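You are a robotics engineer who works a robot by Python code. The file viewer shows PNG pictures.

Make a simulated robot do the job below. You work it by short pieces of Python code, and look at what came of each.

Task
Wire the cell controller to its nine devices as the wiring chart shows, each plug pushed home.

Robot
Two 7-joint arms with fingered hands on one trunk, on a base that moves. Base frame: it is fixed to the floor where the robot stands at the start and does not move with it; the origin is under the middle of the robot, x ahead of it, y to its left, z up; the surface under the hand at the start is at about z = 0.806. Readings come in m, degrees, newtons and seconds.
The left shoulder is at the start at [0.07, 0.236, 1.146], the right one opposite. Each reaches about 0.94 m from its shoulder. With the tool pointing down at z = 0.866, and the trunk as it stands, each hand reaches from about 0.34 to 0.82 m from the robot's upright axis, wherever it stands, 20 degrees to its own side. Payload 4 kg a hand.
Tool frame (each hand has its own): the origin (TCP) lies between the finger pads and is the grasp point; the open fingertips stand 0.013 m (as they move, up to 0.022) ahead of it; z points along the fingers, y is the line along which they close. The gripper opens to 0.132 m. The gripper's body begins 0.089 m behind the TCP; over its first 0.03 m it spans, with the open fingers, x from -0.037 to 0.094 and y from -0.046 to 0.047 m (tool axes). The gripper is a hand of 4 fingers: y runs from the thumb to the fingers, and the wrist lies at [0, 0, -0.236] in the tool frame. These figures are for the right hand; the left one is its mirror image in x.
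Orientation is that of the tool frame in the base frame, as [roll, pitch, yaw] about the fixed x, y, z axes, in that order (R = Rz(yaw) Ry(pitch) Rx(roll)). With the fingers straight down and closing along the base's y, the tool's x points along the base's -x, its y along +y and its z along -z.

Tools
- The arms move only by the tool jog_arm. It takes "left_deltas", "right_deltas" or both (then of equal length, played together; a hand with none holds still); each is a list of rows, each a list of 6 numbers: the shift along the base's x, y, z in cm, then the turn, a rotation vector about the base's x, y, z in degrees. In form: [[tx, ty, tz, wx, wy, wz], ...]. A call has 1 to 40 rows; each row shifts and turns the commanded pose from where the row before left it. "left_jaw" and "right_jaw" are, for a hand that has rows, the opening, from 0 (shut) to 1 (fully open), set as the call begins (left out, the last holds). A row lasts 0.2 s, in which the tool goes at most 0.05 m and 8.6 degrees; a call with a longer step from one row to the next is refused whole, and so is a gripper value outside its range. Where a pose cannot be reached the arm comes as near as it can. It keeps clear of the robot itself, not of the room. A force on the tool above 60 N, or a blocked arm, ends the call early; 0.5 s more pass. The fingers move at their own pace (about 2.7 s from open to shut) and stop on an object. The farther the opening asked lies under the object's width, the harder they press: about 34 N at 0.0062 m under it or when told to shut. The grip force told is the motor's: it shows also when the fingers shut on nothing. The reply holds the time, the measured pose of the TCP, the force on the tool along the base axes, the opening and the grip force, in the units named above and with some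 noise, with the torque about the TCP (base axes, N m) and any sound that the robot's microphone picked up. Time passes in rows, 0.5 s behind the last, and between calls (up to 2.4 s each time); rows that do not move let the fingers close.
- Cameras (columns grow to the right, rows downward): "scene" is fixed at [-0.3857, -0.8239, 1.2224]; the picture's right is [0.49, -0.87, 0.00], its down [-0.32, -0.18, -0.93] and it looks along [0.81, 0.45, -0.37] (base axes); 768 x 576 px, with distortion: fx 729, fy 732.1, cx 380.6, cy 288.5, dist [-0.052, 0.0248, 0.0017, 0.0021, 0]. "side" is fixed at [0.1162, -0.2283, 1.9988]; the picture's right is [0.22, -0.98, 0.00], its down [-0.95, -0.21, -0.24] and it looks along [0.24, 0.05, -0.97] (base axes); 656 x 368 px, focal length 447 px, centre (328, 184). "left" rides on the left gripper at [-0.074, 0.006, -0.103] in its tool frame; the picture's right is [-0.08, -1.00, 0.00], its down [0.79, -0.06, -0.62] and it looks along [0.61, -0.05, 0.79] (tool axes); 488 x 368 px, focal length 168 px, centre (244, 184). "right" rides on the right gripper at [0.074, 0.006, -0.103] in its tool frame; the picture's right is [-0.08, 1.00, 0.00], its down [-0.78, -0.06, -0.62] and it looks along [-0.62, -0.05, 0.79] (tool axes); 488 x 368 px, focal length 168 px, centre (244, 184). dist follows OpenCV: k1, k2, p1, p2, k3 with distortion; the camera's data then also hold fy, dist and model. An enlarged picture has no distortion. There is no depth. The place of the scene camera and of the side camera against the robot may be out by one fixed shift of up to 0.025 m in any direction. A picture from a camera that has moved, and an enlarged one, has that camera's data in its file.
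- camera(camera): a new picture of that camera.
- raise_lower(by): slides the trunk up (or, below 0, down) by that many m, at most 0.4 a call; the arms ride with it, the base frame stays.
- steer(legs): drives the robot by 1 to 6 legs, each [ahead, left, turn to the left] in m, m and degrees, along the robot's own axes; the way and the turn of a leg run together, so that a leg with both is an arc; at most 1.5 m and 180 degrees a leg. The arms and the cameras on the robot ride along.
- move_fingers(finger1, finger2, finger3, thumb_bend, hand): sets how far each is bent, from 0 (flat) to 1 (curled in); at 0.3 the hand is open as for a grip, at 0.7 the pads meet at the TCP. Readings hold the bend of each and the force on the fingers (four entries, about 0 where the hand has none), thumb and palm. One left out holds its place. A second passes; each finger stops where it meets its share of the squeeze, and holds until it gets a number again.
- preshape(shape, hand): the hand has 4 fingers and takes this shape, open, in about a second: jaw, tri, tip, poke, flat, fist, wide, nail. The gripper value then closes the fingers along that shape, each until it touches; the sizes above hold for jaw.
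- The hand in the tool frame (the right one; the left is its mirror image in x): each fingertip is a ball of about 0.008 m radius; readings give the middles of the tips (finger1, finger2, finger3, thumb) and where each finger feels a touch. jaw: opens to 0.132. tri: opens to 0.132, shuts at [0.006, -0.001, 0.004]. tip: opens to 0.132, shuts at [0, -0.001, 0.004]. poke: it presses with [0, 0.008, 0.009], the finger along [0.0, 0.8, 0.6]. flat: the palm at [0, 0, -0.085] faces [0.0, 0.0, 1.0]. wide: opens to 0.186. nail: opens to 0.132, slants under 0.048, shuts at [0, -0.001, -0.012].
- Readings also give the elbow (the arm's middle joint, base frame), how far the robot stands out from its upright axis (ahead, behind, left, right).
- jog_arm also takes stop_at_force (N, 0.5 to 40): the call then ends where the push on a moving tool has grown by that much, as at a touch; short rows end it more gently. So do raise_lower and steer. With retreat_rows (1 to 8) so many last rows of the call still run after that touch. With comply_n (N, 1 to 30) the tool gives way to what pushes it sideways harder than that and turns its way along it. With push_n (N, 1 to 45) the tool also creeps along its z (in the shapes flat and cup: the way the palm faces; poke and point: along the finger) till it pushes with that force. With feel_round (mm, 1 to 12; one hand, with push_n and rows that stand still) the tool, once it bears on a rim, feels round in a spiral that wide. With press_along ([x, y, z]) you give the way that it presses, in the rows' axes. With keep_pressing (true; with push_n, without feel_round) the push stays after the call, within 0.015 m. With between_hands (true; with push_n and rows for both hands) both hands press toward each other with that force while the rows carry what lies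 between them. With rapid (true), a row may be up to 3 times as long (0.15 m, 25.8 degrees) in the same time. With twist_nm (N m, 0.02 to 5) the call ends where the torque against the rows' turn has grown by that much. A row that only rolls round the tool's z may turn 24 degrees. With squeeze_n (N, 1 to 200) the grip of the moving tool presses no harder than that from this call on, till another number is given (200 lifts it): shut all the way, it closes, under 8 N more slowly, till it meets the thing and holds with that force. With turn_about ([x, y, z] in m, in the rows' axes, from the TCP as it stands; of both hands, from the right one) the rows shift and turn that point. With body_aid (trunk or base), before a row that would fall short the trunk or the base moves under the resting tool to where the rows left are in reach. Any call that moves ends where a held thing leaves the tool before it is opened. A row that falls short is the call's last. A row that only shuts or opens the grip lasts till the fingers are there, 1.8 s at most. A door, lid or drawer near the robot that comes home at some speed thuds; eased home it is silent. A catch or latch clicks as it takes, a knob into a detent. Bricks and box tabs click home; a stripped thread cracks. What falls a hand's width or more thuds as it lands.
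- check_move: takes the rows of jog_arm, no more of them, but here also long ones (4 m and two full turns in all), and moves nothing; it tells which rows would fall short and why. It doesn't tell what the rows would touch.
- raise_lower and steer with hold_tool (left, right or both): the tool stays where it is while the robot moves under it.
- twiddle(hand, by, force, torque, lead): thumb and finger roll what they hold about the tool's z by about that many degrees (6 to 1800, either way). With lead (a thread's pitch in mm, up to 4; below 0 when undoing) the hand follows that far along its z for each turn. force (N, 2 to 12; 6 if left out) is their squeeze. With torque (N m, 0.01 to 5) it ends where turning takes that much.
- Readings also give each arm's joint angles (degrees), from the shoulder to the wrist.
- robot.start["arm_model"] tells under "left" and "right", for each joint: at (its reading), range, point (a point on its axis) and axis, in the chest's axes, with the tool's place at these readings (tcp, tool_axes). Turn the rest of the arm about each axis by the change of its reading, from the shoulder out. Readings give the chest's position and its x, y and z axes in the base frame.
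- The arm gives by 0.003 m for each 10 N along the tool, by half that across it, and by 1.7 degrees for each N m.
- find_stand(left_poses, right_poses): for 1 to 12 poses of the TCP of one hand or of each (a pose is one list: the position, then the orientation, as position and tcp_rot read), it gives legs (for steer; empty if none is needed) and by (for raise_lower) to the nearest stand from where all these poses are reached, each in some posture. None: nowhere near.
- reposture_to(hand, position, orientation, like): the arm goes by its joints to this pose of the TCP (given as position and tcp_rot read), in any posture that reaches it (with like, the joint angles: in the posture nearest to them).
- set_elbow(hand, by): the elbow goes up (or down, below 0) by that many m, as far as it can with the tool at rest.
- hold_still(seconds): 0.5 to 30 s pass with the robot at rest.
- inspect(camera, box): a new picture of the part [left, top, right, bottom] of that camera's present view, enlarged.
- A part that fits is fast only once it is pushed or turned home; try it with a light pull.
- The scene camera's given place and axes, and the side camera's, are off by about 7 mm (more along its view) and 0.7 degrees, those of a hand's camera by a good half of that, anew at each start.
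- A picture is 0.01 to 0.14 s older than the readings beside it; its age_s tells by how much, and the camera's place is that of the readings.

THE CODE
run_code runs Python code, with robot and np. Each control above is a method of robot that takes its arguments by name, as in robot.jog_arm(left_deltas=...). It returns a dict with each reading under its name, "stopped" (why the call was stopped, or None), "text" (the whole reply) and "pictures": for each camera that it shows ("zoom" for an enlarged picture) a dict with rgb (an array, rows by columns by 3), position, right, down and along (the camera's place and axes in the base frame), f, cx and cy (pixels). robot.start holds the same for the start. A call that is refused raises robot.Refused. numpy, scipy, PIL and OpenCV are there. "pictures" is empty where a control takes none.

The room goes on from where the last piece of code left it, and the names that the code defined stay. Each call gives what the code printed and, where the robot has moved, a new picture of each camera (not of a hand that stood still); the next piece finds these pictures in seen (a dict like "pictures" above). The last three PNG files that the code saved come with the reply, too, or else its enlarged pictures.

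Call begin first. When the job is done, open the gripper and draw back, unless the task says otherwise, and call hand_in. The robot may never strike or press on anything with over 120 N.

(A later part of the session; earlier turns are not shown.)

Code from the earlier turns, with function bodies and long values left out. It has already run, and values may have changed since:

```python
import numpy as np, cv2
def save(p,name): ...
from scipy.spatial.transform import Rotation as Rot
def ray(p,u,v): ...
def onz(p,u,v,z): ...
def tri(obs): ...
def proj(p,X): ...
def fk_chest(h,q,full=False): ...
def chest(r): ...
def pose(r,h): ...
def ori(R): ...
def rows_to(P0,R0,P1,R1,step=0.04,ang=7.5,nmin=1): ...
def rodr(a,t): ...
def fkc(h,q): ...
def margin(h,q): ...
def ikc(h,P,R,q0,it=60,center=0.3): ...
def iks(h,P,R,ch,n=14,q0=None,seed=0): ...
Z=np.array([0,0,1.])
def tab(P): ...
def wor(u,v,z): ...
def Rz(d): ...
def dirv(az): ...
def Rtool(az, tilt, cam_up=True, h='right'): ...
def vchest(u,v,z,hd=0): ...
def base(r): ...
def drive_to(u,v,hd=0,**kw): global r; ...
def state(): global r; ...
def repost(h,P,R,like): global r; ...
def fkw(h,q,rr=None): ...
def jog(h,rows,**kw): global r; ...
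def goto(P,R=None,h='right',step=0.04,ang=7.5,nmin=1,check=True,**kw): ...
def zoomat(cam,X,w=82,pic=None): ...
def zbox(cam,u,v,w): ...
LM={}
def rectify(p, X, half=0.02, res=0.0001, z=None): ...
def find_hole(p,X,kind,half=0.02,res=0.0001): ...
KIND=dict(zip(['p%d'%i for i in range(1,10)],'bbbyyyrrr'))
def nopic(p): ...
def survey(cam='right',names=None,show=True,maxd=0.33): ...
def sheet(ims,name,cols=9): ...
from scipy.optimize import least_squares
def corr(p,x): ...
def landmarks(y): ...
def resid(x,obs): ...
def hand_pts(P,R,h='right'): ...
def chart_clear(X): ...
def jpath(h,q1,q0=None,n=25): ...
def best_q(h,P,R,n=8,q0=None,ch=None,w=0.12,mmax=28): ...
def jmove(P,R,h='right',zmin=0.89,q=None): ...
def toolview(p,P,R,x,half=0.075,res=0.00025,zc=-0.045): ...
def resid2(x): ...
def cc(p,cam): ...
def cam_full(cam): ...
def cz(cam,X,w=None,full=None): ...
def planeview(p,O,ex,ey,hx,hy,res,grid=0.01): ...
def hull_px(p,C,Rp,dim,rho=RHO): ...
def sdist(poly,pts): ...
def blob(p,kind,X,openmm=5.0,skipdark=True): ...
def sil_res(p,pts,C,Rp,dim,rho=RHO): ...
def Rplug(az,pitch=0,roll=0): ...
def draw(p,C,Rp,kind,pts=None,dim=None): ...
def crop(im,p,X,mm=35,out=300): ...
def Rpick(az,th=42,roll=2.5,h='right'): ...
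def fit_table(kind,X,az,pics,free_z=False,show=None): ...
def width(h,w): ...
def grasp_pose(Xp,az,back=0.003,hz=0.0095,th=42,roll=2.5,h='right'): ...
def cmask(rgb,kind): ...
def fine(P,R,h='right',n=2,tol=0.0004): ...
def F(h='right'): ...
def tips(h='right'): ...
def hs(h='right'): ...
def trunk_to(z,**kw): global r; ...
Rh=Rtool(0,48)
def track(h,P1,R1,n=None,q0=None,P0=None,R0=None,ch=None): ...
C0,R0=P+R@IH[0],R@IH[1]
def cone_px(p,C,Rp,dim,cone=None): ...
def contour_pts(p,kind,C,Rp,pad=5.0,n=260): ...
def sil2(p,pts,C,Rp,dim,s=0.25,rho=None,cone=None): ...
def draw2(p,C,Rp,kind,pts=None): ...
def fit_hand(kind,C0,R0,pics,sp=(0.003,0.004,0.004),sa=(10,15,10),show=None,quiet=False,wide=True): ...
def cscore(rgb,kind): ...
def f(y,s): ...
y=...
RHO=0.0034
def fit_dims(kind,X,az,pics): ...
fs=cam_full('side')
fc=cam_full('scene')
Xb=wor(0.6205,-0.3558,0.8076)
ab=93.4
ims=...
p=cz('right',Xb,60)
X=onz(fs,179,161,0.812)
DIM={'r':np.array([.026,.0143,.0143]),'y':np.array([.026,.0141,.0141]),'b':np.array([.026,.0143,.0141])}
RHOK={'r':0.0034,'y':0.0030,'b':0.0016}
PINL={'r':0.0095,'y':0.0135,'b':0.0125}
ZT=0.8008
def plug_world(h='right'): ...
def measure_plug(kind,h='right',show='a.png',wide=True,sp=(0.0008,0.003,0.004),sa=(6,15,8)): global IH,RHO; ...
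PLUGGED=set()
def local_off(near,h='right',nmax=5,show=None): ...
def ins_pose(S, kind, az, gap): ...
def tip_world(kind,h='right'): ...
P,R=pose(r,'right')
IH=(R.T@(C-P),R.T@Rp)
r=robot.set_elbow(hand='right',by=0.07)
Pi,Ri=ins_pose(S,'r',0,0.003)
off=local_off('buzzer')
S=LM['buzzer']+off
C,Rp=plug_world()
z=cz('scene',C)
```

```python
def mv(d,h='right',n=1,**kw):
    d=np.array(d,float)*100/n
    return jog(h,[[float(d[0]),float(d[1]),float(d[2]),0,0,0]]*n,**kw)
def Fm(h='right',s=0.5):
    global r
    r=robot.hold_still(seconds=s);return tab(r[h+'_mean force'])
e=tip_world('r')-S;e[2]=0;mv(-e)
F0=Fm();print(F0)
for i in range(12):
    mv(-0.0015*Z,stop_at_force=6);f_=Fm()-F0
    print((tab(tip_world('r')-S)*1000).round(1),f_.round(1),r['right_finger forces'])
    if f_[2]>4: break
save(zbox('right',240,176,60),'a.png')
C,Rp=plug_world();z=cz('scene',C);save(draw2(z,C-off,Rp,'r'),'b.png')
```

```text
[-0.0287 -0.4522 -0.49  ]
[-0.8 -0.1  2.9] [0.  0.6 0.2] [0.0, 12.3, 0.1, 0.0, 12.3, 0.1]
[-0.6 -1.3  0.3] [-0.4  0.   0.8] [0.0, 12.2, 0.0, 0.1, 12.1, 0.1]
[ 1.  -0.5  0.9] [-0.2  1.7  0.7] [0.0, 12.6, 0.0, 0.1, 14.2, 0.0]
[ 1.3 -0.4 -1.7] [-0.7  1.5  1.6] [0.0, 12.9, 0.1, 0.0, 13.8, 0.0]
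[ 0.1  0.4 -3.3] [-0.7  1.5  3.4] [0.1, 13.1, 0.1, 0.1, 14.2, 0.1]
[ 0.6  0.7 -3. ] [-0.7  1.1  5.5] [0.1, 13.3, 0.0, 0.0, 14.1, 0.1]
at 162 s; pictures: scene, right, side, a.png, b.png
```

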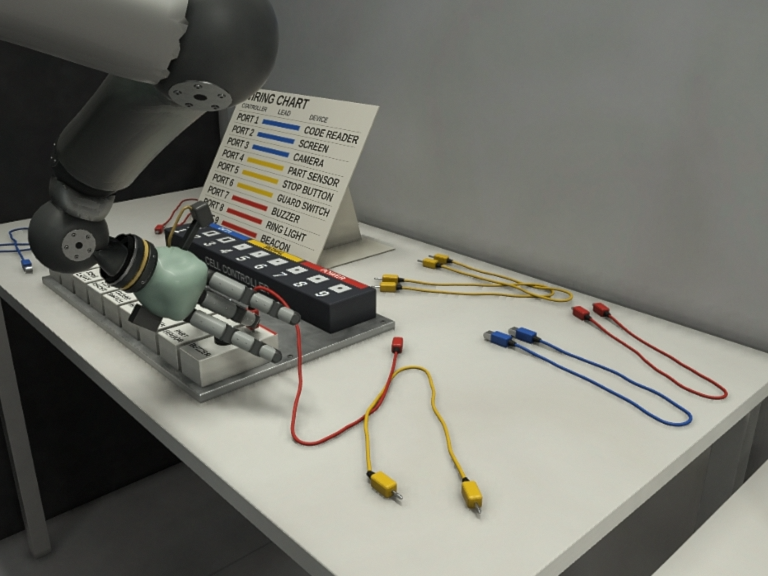

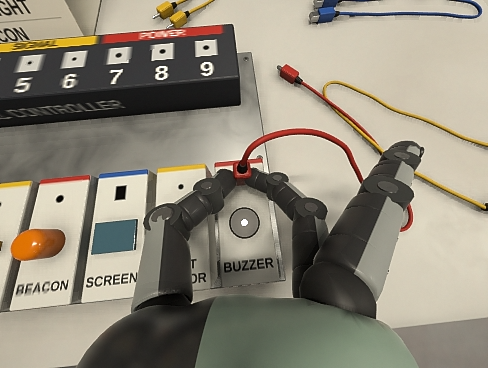

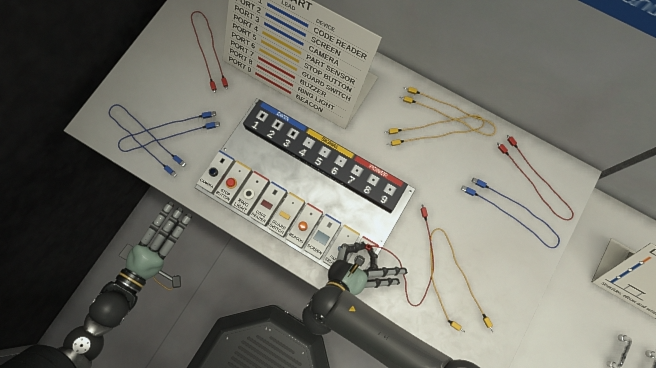

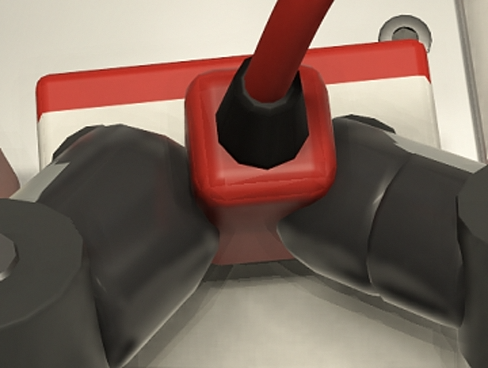

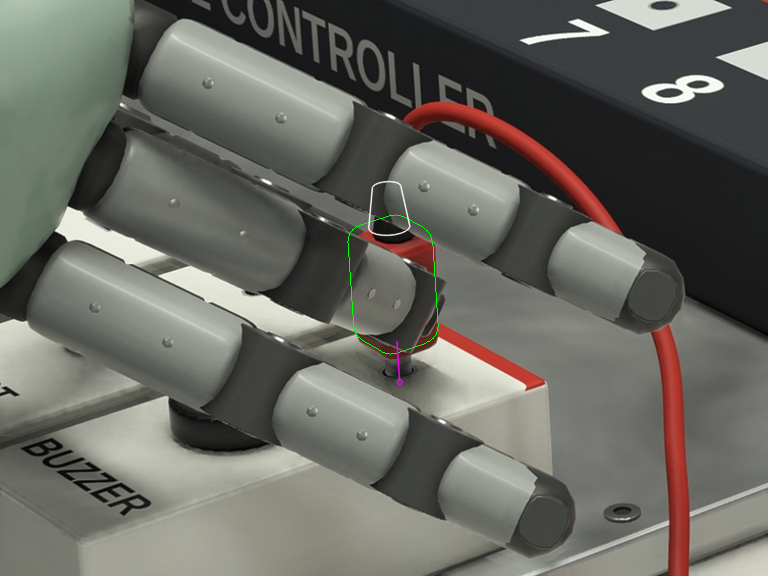

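```python
hs();measure_plug('r',wide=False,sp=(0.003,0.003,0.004))
for i in range(6):
    mv(-0.0015*Z,stop_at_force=8);f_=Fm()-F0
    print((tab(tip_world('r')-S)*1000).round(1),f_.round(1),r['right_finger forces'],r['right_fingertips'][1],r['right_fingertips'][3])
    if f_[2]>13: break
save(zbox('right',240,176,60),'b.png')
C,Rp=plug_world();z=cz('scene',C);save(draw2(z,C-off,Rp,'r'),'c.png')
```

```text
161.7 fingers bend [0.0, 0.7, 0.0, 0.67] F [0.1, 13.3, 0.0, 0.0, 14.1, 0.1] grip 13.3 w 0.1049 [[0.0227, 0.1036, -0.0127], [-0.0002, 0.0091, 0.0035], [-0.0225, 0.1042, -0.0129], [0.0, -0.0135, 0.0027]] [None, [-0.0003, 0.0077, 0.0043], None, [0.0001, -0.0058, 0.0031]]
fit 1 d [ 0.1  3.1 -0.3] rot [-0.4  1.4 -1.4] off [] rms 0.191
in hand [0.1 1.5 7.4] phi 52.1 axis [ 0.034  0.038 -0.999]
[ 2.3 -3.  -5.1] [-1.2  0.7  7.5] [0.0, 13.5, 0.0, 0.1, 14.0, 0.1] [0.0004, 0.0103, 0.0034] [-0.0002, -0.0118, 0.0016]
[ 0.2 -2.3 -6.5] [-1.7  0.4  9.2] [0.0, 13.5, 0.0, 0.0, 14.7, 0.0] [0.0004, 0.0103, 0.0034] [-0.0002, -0.0118, 0.0016]
[ 0.2 -2.3 -6.9] [-2.2  1.3 10.1] [0.0, 13.6, 0.0, 0.0, 15.2, 0.0] [0.0004, 0.0103, 0.0034] [-0.0002, -0.0118, 0.0016]
[ 1.  -2.2 -6.2] [-2.3  1.  11.7] [0.0, 13.7, 0.0, 0.0, 15.2, 0.0] [0.0004, 0.0103, 0.0034] [-0.0002, -0.0118, 0.0016]
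[ 0.3 -1.8 -9.6] [-1.7  1.1 10.2] [0.0, 13.5, 0.0, 0.0, 15.3, 0.0] [0.0004, 0.0103, 0.0034] [-0.0002, -0.0118, 0.0016]
>> heard: snap
[  1.7  -2.8 -10.2] [-1.7  1.8 11.3] [0.0, 13.4, 0.0, 0.1, 15.7, 0.1] [0.0004, 0.0103, 0.0034] [-0.0002, -0.0118, 0.0016]
at 168 s; pictures: scene, right, side, a.png, b.png, c.png
```

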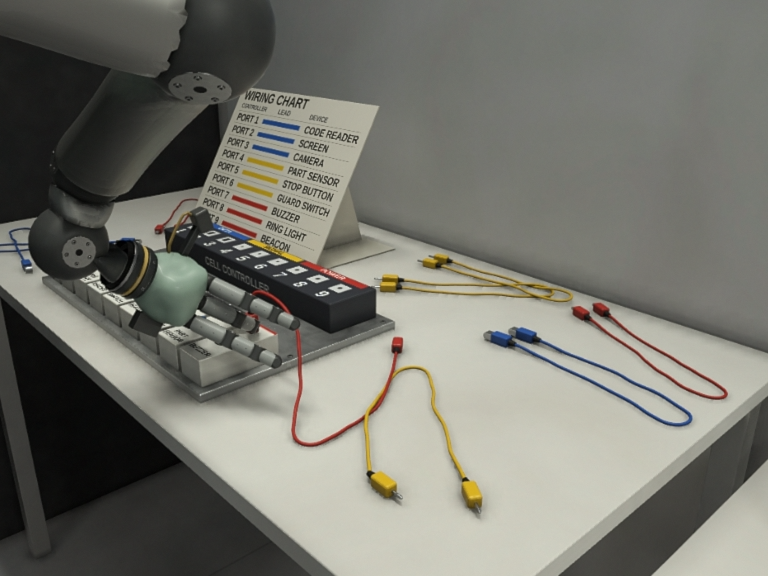

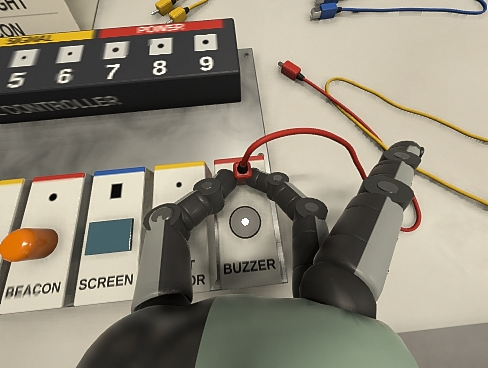

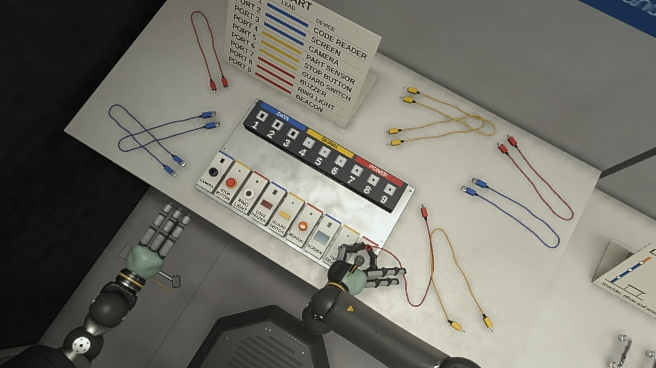

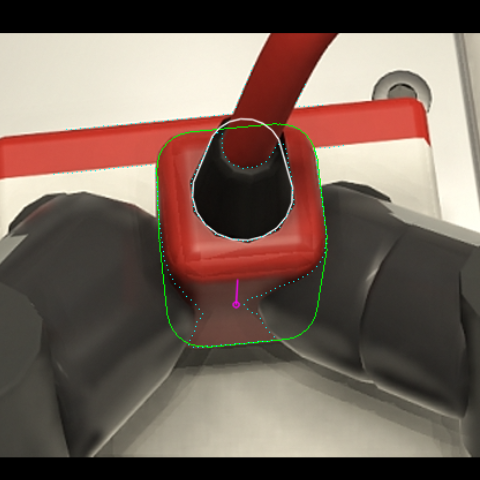

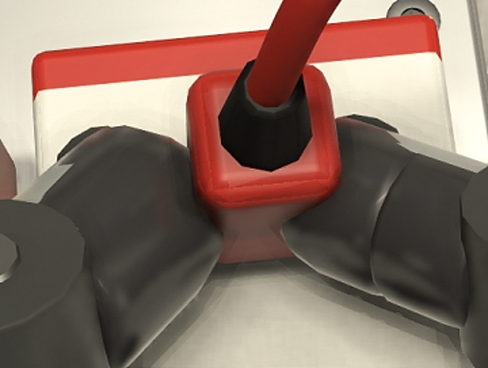

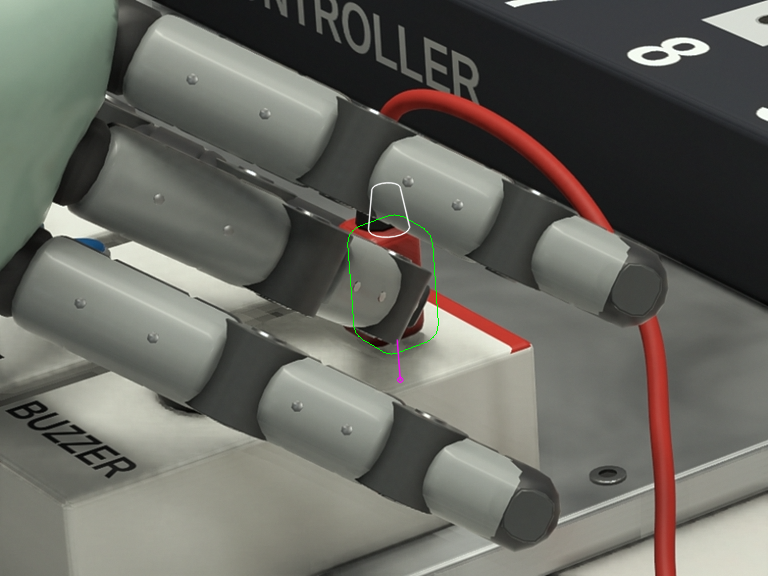

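```python
mv(0.002*Z);print(Fm()-F0)
r=robot.move_fingers(finger2=0.59,thumb_bend=0.59,hand='right');hs()
P,R=pose(r,'right')
mv(-0.03*R[:,2],n=3);print(F());mv(-0.05*R[:,2]+0.03*Z,n=3);print(F())
PLUGGED.add('buzzer')
def seated(nm,cam='scene',az=0):
    kind=KIND[nm];global RHO;RHO=RHOK[kind]
    C=LM[nm]+Z*DIM[kind][0]/2;Rp=np.c_[-Z,np.cross(-dirv(az),-Z),-dirv(az)]
    z=cz(cam,C);return np.hstack([crop(z['rgb'],z,C,mm=35,out=400),crop(draw2(z,C,Rp,kind),z,C,mm=35,out=400)])
save(seated('buzzer'),'a.png')
```

```text
[-1.5046  1.1014  8.34  ]
170.5 fingers bend [0.0, 0.59, 0.0, 0.61] F [0.0, 0.0, 0.0, 0.0, 0.1, 0.0] grip 0.0 w 0.1179 [[0.0227, 0.1036, -0.0127], [-0.0004, 0.0267, 0.0054], [-0.0225, 0.1042, -0.0129], [0.0003, -0.0254, 0.0036]] None
[ 0.2 -0.   0.2]
[-0.1  0.9 -0.2]
at 173 s; pictures: scene, right, side, a.png
```

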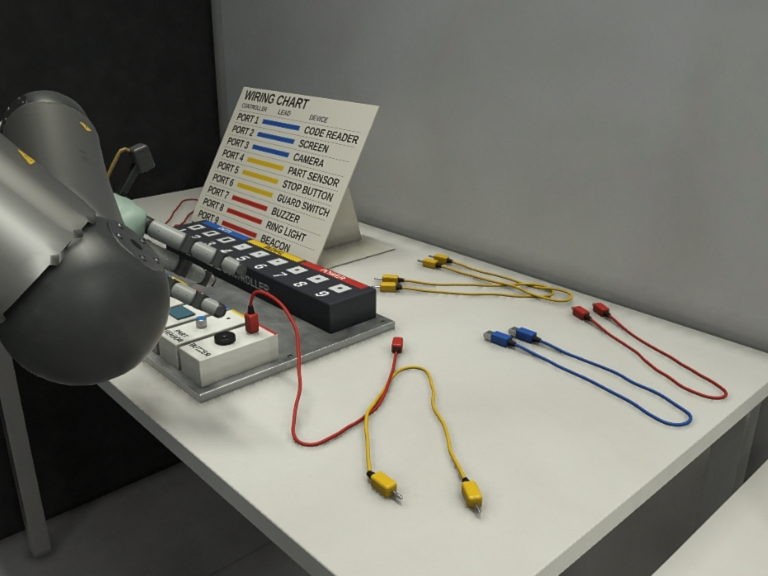

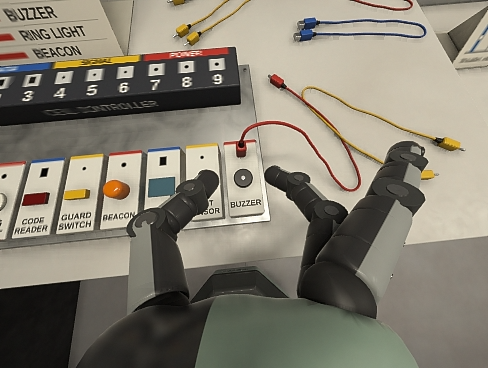

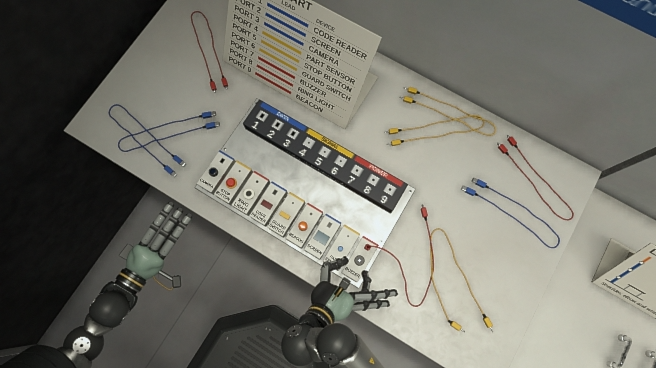

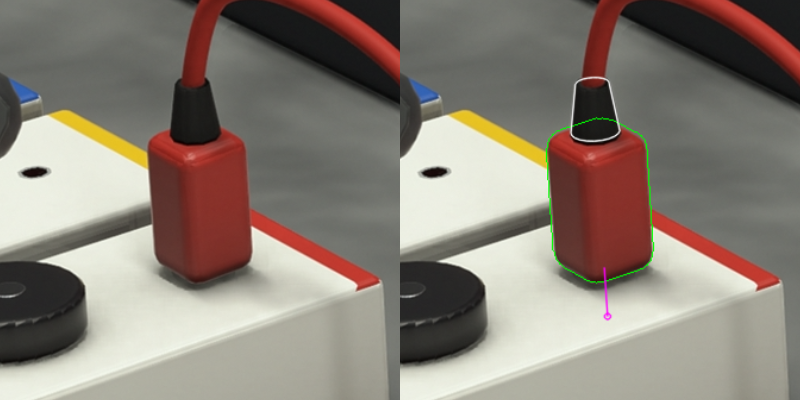

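```python
print(r['right_joint angles'],tab(r['right_elbow']))
save(zbox('scene',385,400,150),'a.png');save(zbox('side',432,250,130),'b.png')
fs=cam_full('side');fc=cam_full('scene')
def locate(kind,X,az,cams=('side','scene'),show='c.png',daz=(0,-30,30),h='right'):
    global RHO;RHO=RHOK[kind];z0=ZT+DIM[kind][2]/2
    X=np.array(X);X[2]=z0
    pics=[cz(c,X,None if c in('side','scene') else 110) for c in cams]
    B=[(p,contour_pts(p,kind,X,Rplug(az),pad=7)) for p in pics];B=[b for b in B if b[1] is not None]
    def f(y,s): return np.r_[np.concatenate([sil2(p,pts,y[:3],Rplug(np.degrees(y[3]*50)),DIM[kind],s) for p,pts in B]),(y[2]-z0)/0.0007*(0.4 if len(B)>1 else 40)]
    best=None
    for da in daz:
        y=np.r_[X,np.radians(az+da)/50]
        for s_ in (3,1,0.3): s=least_squares(f,y,args=(s_,),x_scale=0.001,max_nfev=25);y=s.x
        if best is None or s.cost<best.cost: best=s
    y=best.x;a=np.degrees(y[3]*50)
    print('plug',kind,len(B),tab(y[:3]),round(a,1),'rms',np.sqrt((best.fun**2).mean()).round(3))
    if show: sheet([crop(draw2(p,y[:3],Rplug(a),kind,pts),p,y[:3],out=300) for p,pts in B],show)
    return y[:3],a
Xp,azp=locate('r',onz(fs,424,212,0.81),45)
```

```text
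[34.9, 28.7, -67.4, 123.4, -64.9, -99.3, -135.8] [ 0.0346 -0.487   1.0638]
plug r 2 [ 0.5041 -0.2752  0.8077] 42.6 rms 0.192
at 173 s; pictures: a.png, b.png, c.png
```

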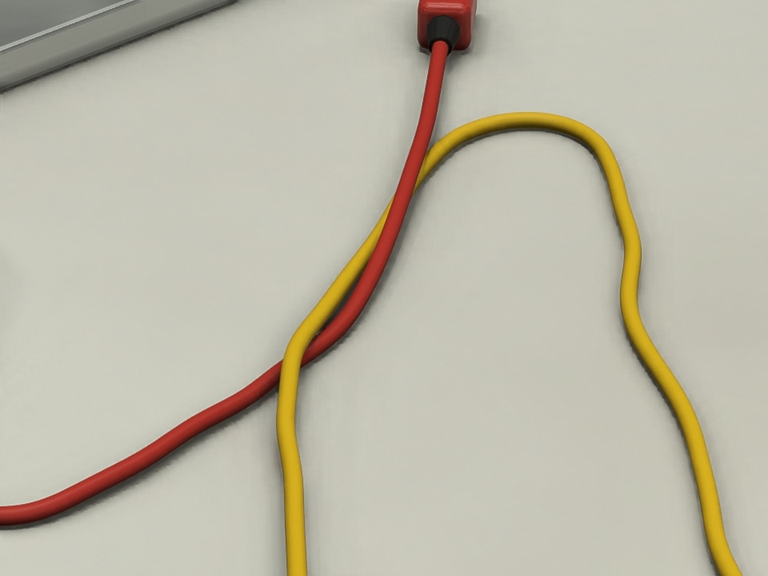

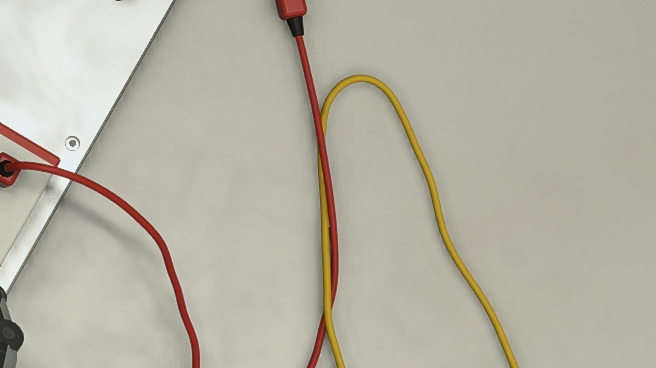

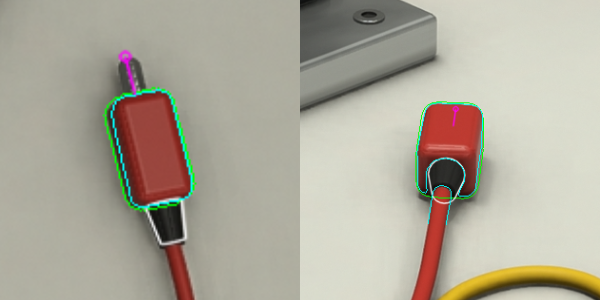

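```python
goto(pose(r,'right')[0]+wor(0.03,-0.03,0.05))
trunk_to(1.40)
qL=[-50,10,10,138,0,0,0]
for q in ([-50,10,10,138,0,0,0],[-45,10,10,140,80,50,0],[-45,10,10,140,80,-50,0],[-45,10,10,140,-80,50,0]):
    P,R,pts=fkw('left',q);print(q,tab(P),tab(R[:,2]),hand_pts(P,R,'left')[:,2].min().round(3))
Xy,azy=locate('y',onz(fs,457,327,0.81),-85)
for fl in (0,180):
    Pg,Rg=grasp_pose(Xy,azy+fl,back=0,th=0,roll=0)
    for o in iks('right',Pg,Rg,chest(r),n=10,q0=r['right_joint angles'])[:3]: print(fl,round(o[0]),o[1].round())
print(r['right_joint angles'])
```

```text
trunk 1.4013 None
[-50, 10, 10, 138, 0, 0, 0] [0.1982 0.1888 1.1162] [ 0.9996 -0.0199 -0.019 ] 1.034
[-45, 10, 10, 140, 80, 50, 0] [-0.0708  0.3678  1.37  ] [0.0316 0.426  0.9042] 1.157
[-45, 10, 10, 140, 80, -50, 0] [-0.0325  0.4552  1.0207] [ 0.1936  0.7957 -0.5738] 0.946
[-45, 10, 10, 140, -80, 50, 0] [-0.072  -0.0722  1.2598] [ 0.0283 -0.802   0.5966] 1.119
plug y 2 [ 0.2871 -0.4822  0.8078] -94.5 rms 0.164
0 24 [ 14.   5.  23.  76. -39. -91.  20.]
0 16 [ 47.  46. -69.  68. -68. -21. 107.]
180 25 [ 18.   3.   8.  72.  59. -90. 117.]
180 18 [ 50.  47. -73.  69. -66. -19. -71.]
180 14 [  18.   11.   22.   68.  -70.  -87. -130.]
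[27.9, 30.6, -50.0, 128.4, -60.0, -95.1, -154.5]
at 175 s; pictures: scene, right, left, side, c.png
```

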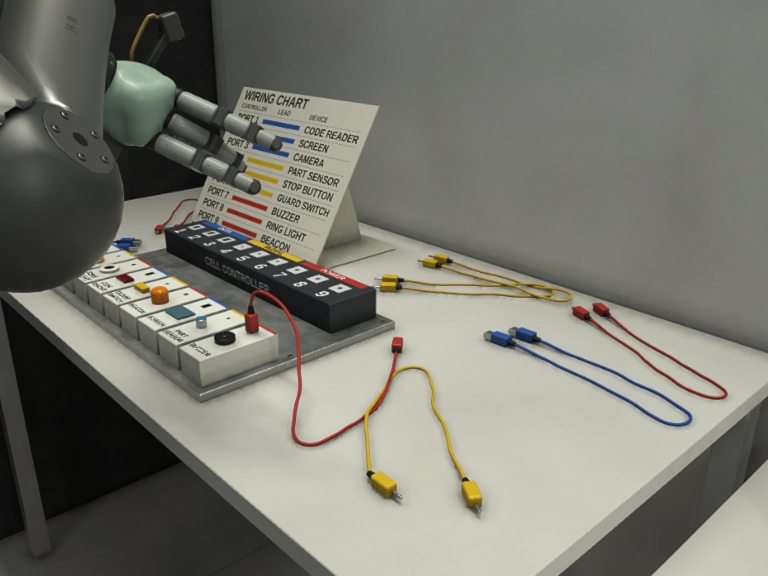

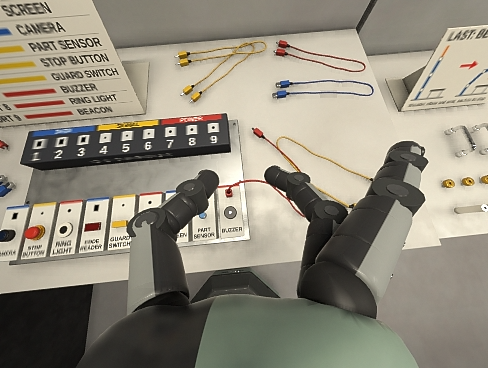

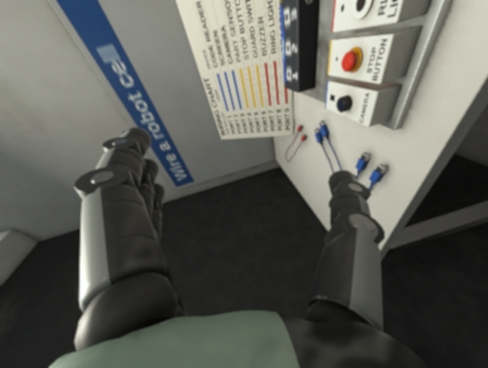

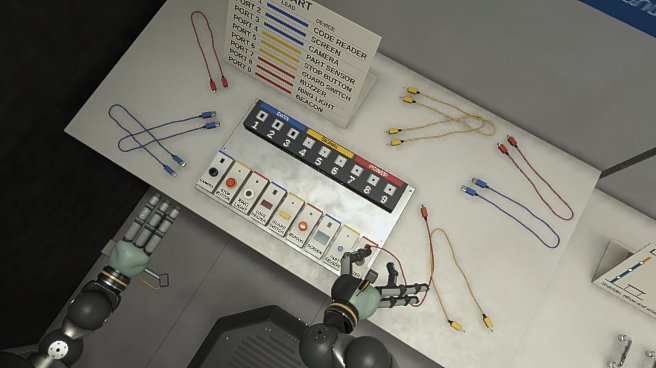

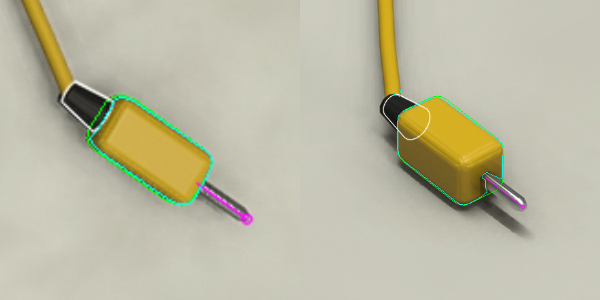

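```python
q=[-45,10,10,140,80,50,0];P,R,pts=fkw('left',q);repost('left',P,R,q)
def fingers(h='right',n=4,tol=0.025,**kw):
    global r
    idx={'finger1':0,'finger2':1,'finger3':2,'thumb_bend':3}
    for i in range(n):
        r=robot.move_fingers(hand=h,**kw)
        if all(abs(r[h+'_bend'][idx[k]]-v)<tol for k,v in kw.items() if k!='thumb_bend'): break
    return r
def gap(h='right'):
    t=np.array(r[h+'_fingertips']);return np.linalg.norm(t[1]-t[3])-0.016
def descend_pick(kind,Xp,azp,th=42,roll=1.5,flip=0,back=0.003,h='right',refine=True):
    global IH
    Pg,Rg=grasp_pose(Xp,azp+flip,back if not flip else -back,0.0105,th,roll,h)
    goto(Pg+0.045*Z,Rg,h,step=0.03);state()
    if refine:
        X1,a1=locate(kind,Xp,azp,cams=(h,),daz=(0,),show='a.png')
        d=X1-Xp;print('hand cam shift',(tab(d)*1000).round(1))
        if np.linalg.norm(d)<0.005:
            ax=dirv(azp);d=d-ax*(d@ax)*0.6;Xp=Xp+d
    Pg,Rg=grasp_pose(Xp,azp+flip,back if not flip else -back,0.0105,th,roll,h)
    goto(Pg+0.018*Z,Rg,h,step=0.015,check=False)
    goto(Pg+0.005*Z,Rg,h,step=0.007,check=False,stop_at_force=4)
    print('down',F(h),r[h+'_finger forces'],tips(h)[:,2])
    return Xp,azp
def close_pick(kind,Xp,azp,h='right',press=2.0):
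    global IH,r
    r=robot.move_fingers(hand=h,finger2=0.645,thumb_bend=0.645);print('gap',round(gap(h),4),r[h+'_finger forces'])
    jog(h,[[0,0,-0.1,0,0,0]]*12,stop_at_force=press);print('touch',F(h),r[h+'_finger forces'],tips(h)[:,2]-ZT)
    r=robot.move_fingers(hand=h,finger2=0.8,thumb_bend=0.8);hs(h);print(F(h),tips(h)[:,2]-ZT)
    P,R=pose(r,h);t=np.array(r[h+'_fingertips']);yp=R.T@Rplug(azp)[:,1]
    c=R.T@(Xp-P);c=c+yp*(((t[1]+t[3])/2-c)@yp)
    IH=(c,R.T@Rplug(azp))
fingers(finger1=0,finger2=0.615,finger3=0,thumb_bend=0.615);print(gap())
Pg,Rg=grasp_pose(Xy,azy+180,back=0,th=0,roll=0)
jmove(Pg+0.2*Z,Rg,zmin=0.93)
Xy,azy=descend_pick('y',Xy,azy,th=0,roll=0,flip=180,back=0)
close_pick('y',Xy,azy)
save(zbox('right',240,176,90),'b.png')
```

```text
None [-44.9, 6.8, 12.5, 140.2, 76.5, 50.1, 0.6] [-0.0719  0.3683  1.371 ]
0.0327205295537723
jmove [  94.   57. -110.   96.  -73.    1.  -47.] zmin 0.946 chart 1.000 dev 0.106
None [96.8, 57.2, -112.3, 97.6, -73.2, 1.3, -45.9] [ 0.2866 -0.4823  1.0134]
plug y 1 [ 0.2861 -0.483   0.8078] -93.9 rms 0.147
hand cam shift [-1.  -0.8  0.1]
down [-0.1  0.2  0.1] [0.0, 0.1, 0.1, 0.0, 0.0, 0.1] [0.8346 0.8169 0.835  0.8183]
gap 0.0216 [0.0, 0.0, 0.0, 0.0, 0.0, 0.1]
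!! stopped in row 10 (right hand): the force on the tool changed by as much as was asked; the commanded pose now lies on the row's line, as far along as the tool got []
touch [ 0.1 -1.3  2.6] [0.0, 0.0, 0.0, 0.1, 2.6, 0.0] [0.027  0.0091 0.0274 0.0103]
190.0 fingers bend [0.0, 0.69, 0.0, 0.68] F [0.0, 15.0, 0.1, 0.0, 17.1, 0.0] grip 15.6 w 0.1059 [[0.0227, 0.1036, -0.0127], [-0.0001, 0.0122, 0.0018], [-0.0225, 0.1042, -0.0129], [0.0004, -0.0143, 0.0039]] [None, [0.0, 0.0069, 0.0026], None, [-0.0001, -0.0077, 0.0055]]
[ 0.9 -0.1  2.5] [0.0275 0.0127 0.0275 0.0106]
at 190 s; pictures: scene, right, left, side, a.png, b.png
```

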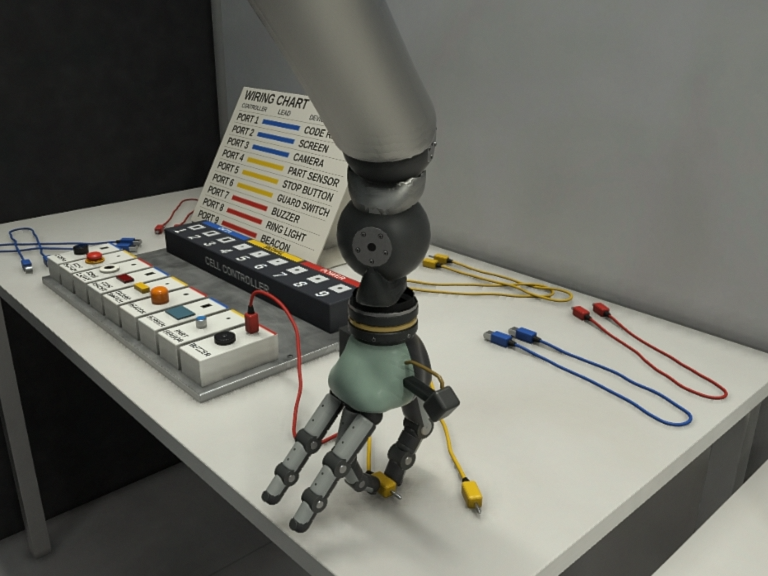

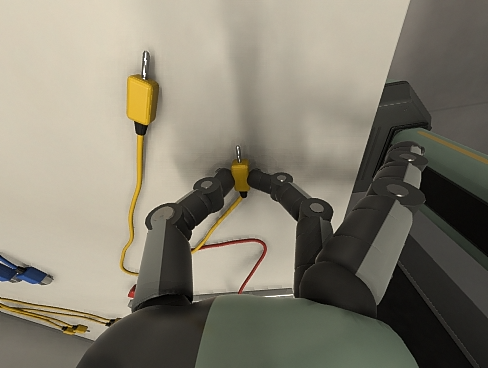

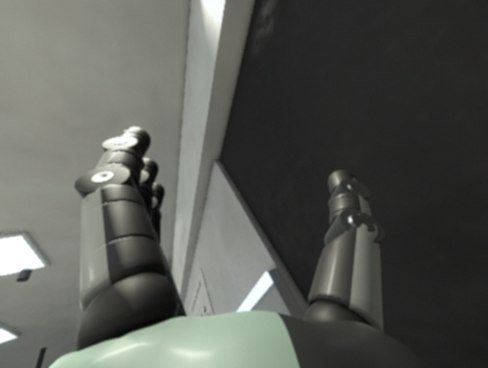

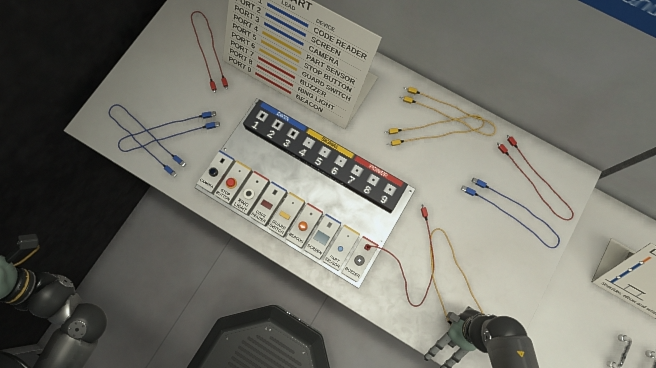

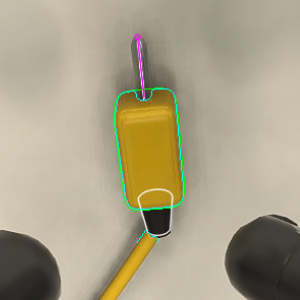

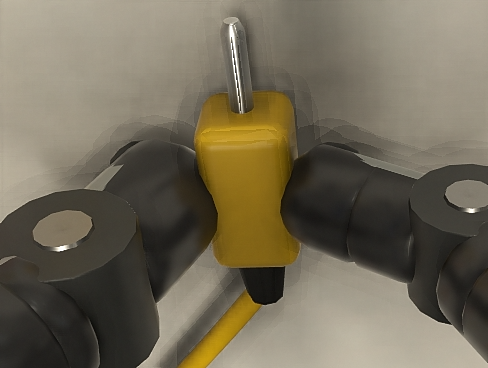

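```python
def set_down(h='right',openb=0.60):
    global r
    jog(h,[[0,0,-0.15,0,0,0]]*14,stop_at_force=1.5)
    r=robot.move_fingers(hand=h,finger2=openb,thumb_bend=openb)
    mv(0.015*Z,h,n=2);mv(0.07*Z,h,n=3)
P,R=pose(r,'right');z0=P[2]
mv(0.04*Z,n=4)
goto(wor(0.44,-0.575,z0+0.04),Rz(15)@R,step=0.015)
goto(wor(0.44,-0.575,z0+0.01),step=0.015)
set_down();print(r['right_joint angles'])
```

```text
Traceback (most recent call last):
  File "code57", line 9, in <module>
    goto(wor(0.44,-0.575,z0+0.04),Rz(15)@R,step=0.015)
    ~~~~^^^^^^^^^^^^^^^^^^^^^^^^^^^^^^^^^^^^^^^^^^^^^^
  File "code15", line 16, in goto
    if 'fall short' in t: raise RuntimeError(t)
                          ^^^^^^^^^^^^^^^^^^^^^
RuntimeError: right hand would fall short: row 13 (row 13: joint 3 at its end (1 is at the shoulder); short by 0.015 m and 1.0 degrees; another posture of the arm reaches the last pose; with body_aid the robot looks for a place from which the rows are in reach)
right fingertips at the last pose, as now bent (base frame): [[0.129, -0.694, 0.869], [0.223, -0.684, 0.854], [0.135, -0.648, 0.869], [0.249, -0.687, 0.852]]
at 191 s; pictures: scene, right, side
```

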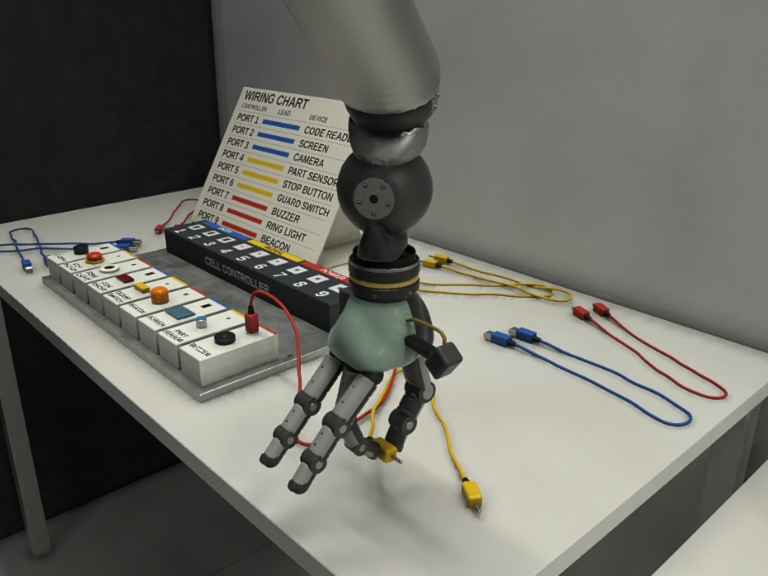

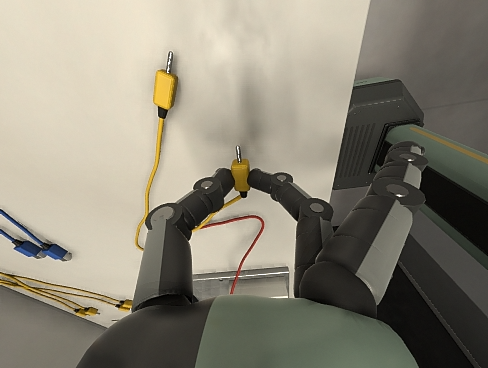

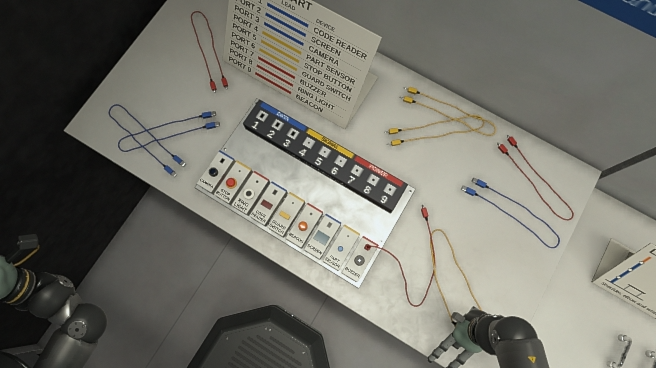

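```python
drive_to(-0.12,-0.14,hold_tool='right')
goto(wor(0.44,-0.575,z0+0.04),Rz(15)@R,step=0.015)
goto(wor(0.44,-0.575,z0+0.01),step=0.015)
set_down();print(r['right_joint angles'])
```

```text
base [-0.119  -0.1379  0.    ] -0.6000000000000014 None
!! stopped in row 8 (right hand): the force on the tool changed by as much as was asked; the commanded pose now lies on the row's line, as far along as the tool got []
[83.4, 48.4, -116.8, 69.4, -58.5, 6.3, -76.7]
at 204 s; pictures: scene, right, left, side
```

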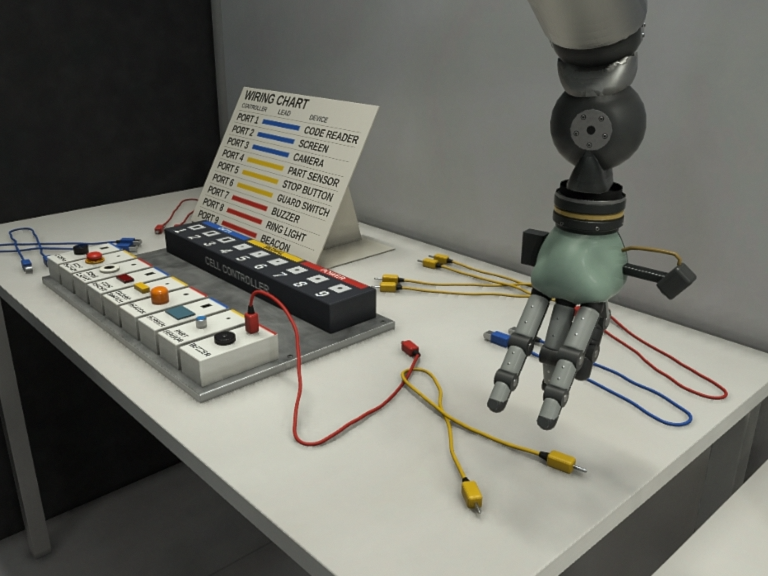

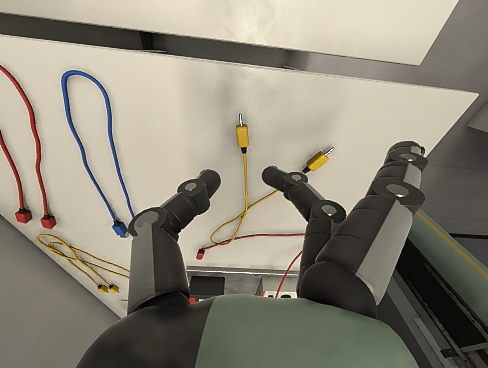

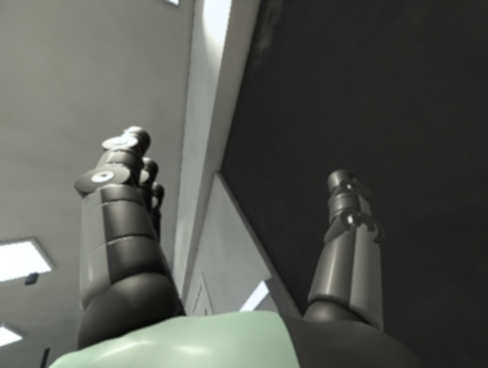

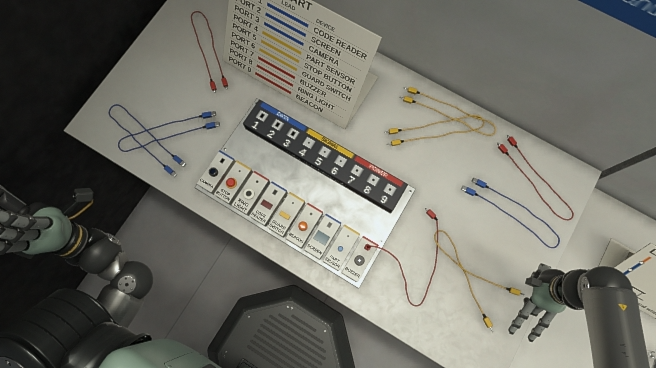

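```python
def close_pick(kind,Xp,azp,h='right',press=2.0,tgt=0.71):
    global IH,r
    r=robot.move_fingers(hand=h,finger2=0.652,thumb_bend=0.652);print('gap',round(gap(h),4),r[h+'_finger forces'])
    jog(h,[[0,0,-0.1,0,0,0]]*12,stop_at_force=press);print('touch',F(h),r[h+'_finger forces'],tips(h)[:,2]-ZT)
    r=robot.move_fingers(hand=h,finger2=tgt,thumb_bend=tgt);hs(h);print(F(h),tips(h)[:,2]-ZT)
    P,R=pose(r,h);t=np.array(r[h+'_fingertips']);yp=R.T@Rplug(azp)[:,1]
    c=R.T@(Xp-P);c=c+yp*(((t[1]+t[3])/2-c)@yp)
    IH=(c,R.T@Rplug(azp))
Xp,azp=locate('r',onz(fs,432,214,0.81),70)
fingers(finger1=0,finger2=0.55,finger3=1.0,thumb_bend=0.55);fingers(finger2=0.615,thumb_bend=0.615);hs()
Pg,Rg=grasp_pose(Xp,azp)
for o in iks('right',Pg,Rg,chest(r),n=8,q0=r['right_joint angles'])[:3]: print(round(o[0]),o[1].round())
mv(0.06*Z,n=2)
jmove(Pg+0.14*Z,Rg,zmin=0.90)
Xp,azp=descend_pick('r',Xp,azp,roll=2.0,back=0.003)
close_pick('r',Xp,azp)
save(zbox('right',240,176,70),'b.png')
```

```text
plug r 2 [ 0.5095 -0.2936  0.8079] 74.1 rms 0.188
209.5 fingers bend [0.0, 0.61, 1.0, 0.61] F [0.0, 0.0, 0.0, 0.0, 0.0, 0.0] grip 0.0 w 0.1164 [[0.0227, 0.1036, -0.0127], [0.0009, 0.0227, 0.005], [-0.0233, -0.0214, -0.0443], [0.0007, -0.0249, 0.0041]] None
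37 [ 54.  26. -83.  39. -43.  27. -64.]
14 [ 53.  -9.  74.  30.  55. -66. 101.]
jmove [ 63.  42. -81.  71. -49.  18. -48.] zmin 0.929 chart 1.000 dev 0.021
None [62.4, 42.6, -79.9, 71.6, -49.1, 17.9, -48.0] [ 0.5075 -0.2973  0.9532]
plug r 1 [ 0.5079 -0.2942  0.8079] 73.1 rms 0.172
hand cam shift [-1.6 -0.6  0.1]
down [ 0.1 -0.4 -0.6] [0.0, 0.0, 0.0, 0.0, 0.0, 0.1] [0.8185 0.8174 0.8688 0.8167]
gap 0.0178 [0.0, 0.0, 0.1, 0.0, 0.1, 0.0]
!! stopped in row 6 (right hand): the force on the tool changed by as much as was asked; the commanded pose now lies on the row's line, as far along as the tool got []
touch [-0.9  1.3  1. ] [0.0, 0.0, 0.0, 0.1, 0.6, 0.1] [0.0125 0.012  0.0625 0.0125]
219.6 fingers bend [0.0, 0.65, 1.0, 0.7] F [0.0, 9.1, 0.0, 0.0, 10.7, 0.0] grip 9.5 w 0.1043 [[0.0227, 0.1036, -0.0127], [0.0, 0.0144, 0.0073], [-0.0233, -0.0214, -0.0443], [0.0, -0.0121, 0.0059]] [None, [0.0002, 0.0086, 0.0067], None, [0.0014, -0.0065, 0.0067]]
[-0.6 -1.4  3.6] [0.0135 0.0111 0.0637 0.0112]
at 220 s; pictures: scene, right, side, c.png, a.png, b.png
```

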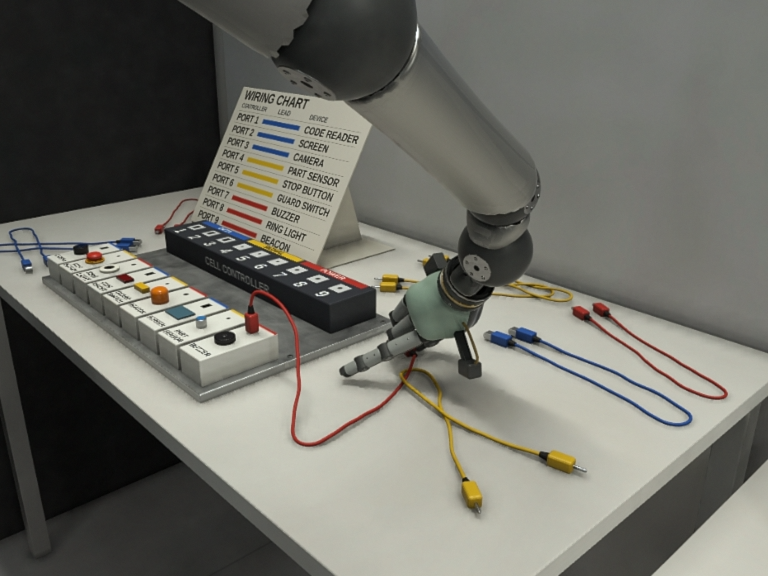

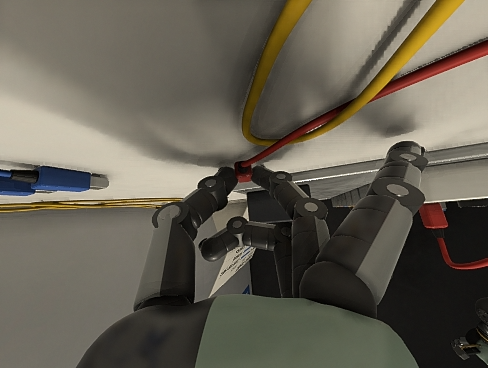

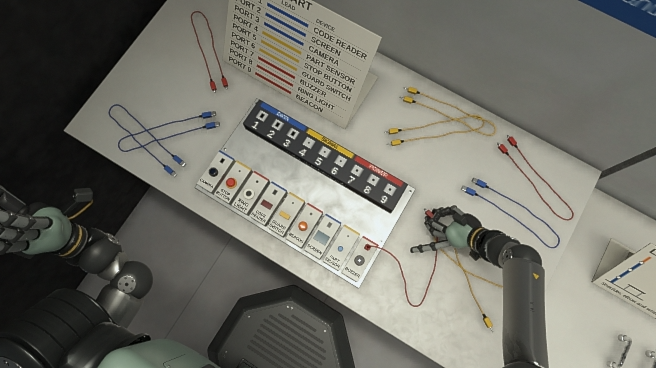

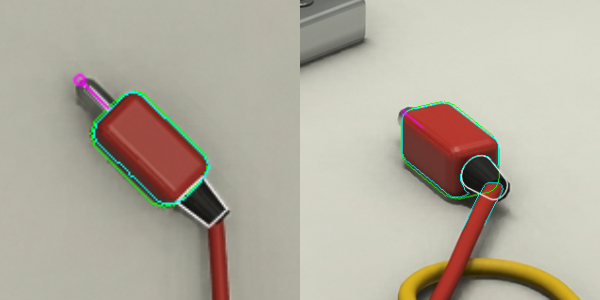

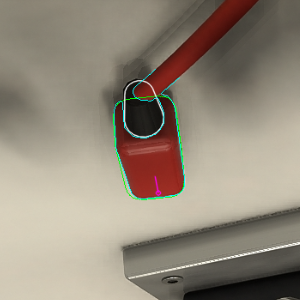

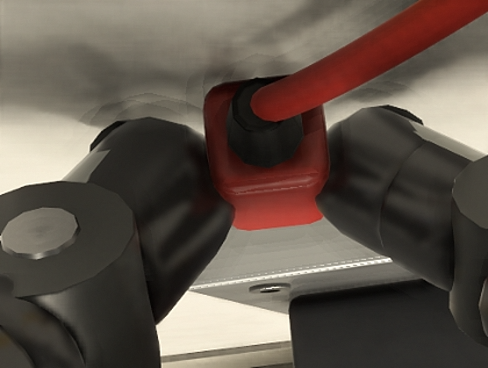

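```python
r=robot.move_fingers(hand='right',finger2=0.652,thumb_bend=0.655);print(gap())
jog('right',[[0,0,0,0,0,0]]*5,push_n=4,press_along=[0,0,-1]);print(F(),r['right_finger forces'],tips()[:,2]-ZT,r.get('right_touch'))
r=robot.move_fingers(hand='right',finger2=0.75,thumb_bend=0.74);hs();print(F(),tips()[:,2]-ZT)
save(zbox('right',240,176,70),'b.png')
P,R=pose(r,'right');t=np.array(r['right_fingertips']);yp=R.T@Rplug(azp)[:,1]
c=R.T@(Xp-P);c=c+yp*(((t[1]+t[3])/2-c)@yp);IH=(c,R.T@Rplug(azp))
jog('right',[[0,0,0.4,0,0,0]]*3+[[0,0,1,0,0,0]]*3);hs();measure_plug('r')
```

```text
0.03080341867855381
[-0.3 -0.9  3.8] [0.0, 0.0, 0.0, 0.0, 4.3, 0.0] [0.0126 0.0123 0.0632 0.0104] [None, None, None, [0.0061, -0.0337, 0.0167]]
223.1 fingers bend [0.0, 0.69, 1.0, 0.68] F [0.0, 11.8, 0.0, 0.0, 13.8, 0.0] grip 13.1 w 0.1078 [[0.0227, 0.1036, -0.0127], [0.0006, 0.0101, 0.0035], [-0.0233, -0.0214, -0.0443], [-0.0003, -0.0159, 0.0052]] [None, [-0.0002, 0.0049, 0.0032], None, [0.0001, -0.0102, 0.0064]]
[ 0.3 -0.1  2.2] [0.0131 0.0125 0.063  0.011 ]
224.8 fingers bend [0.0, 0.7, 1.0, 0.68] F [0.0, 11.4, 0.1, 0.1, 11.4, 0.1] grip 11.4 w 0.1084 [[0.0227, 0.1036, -0.0127], [0.0006, 0.0101, 0.0035], [-0.0233, -0.0214, -0.0443], [-0.0003, -0.0159, 0.0052]] [None, [-0.0002, 0.0044, 0.0033], None, [0.0006, -0.0094, 0.005]]
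fit 1 d [-1.3  3.4  0.6] rot [ 3.8  2.8 -1.9] off [] rms 0.165
in hand [1.3 0.3 8.8] phi 45.5 axis [ 0.304  0.951 -0.051]
at 225 s; pictures: scene, right, side, b.png, a.png
```

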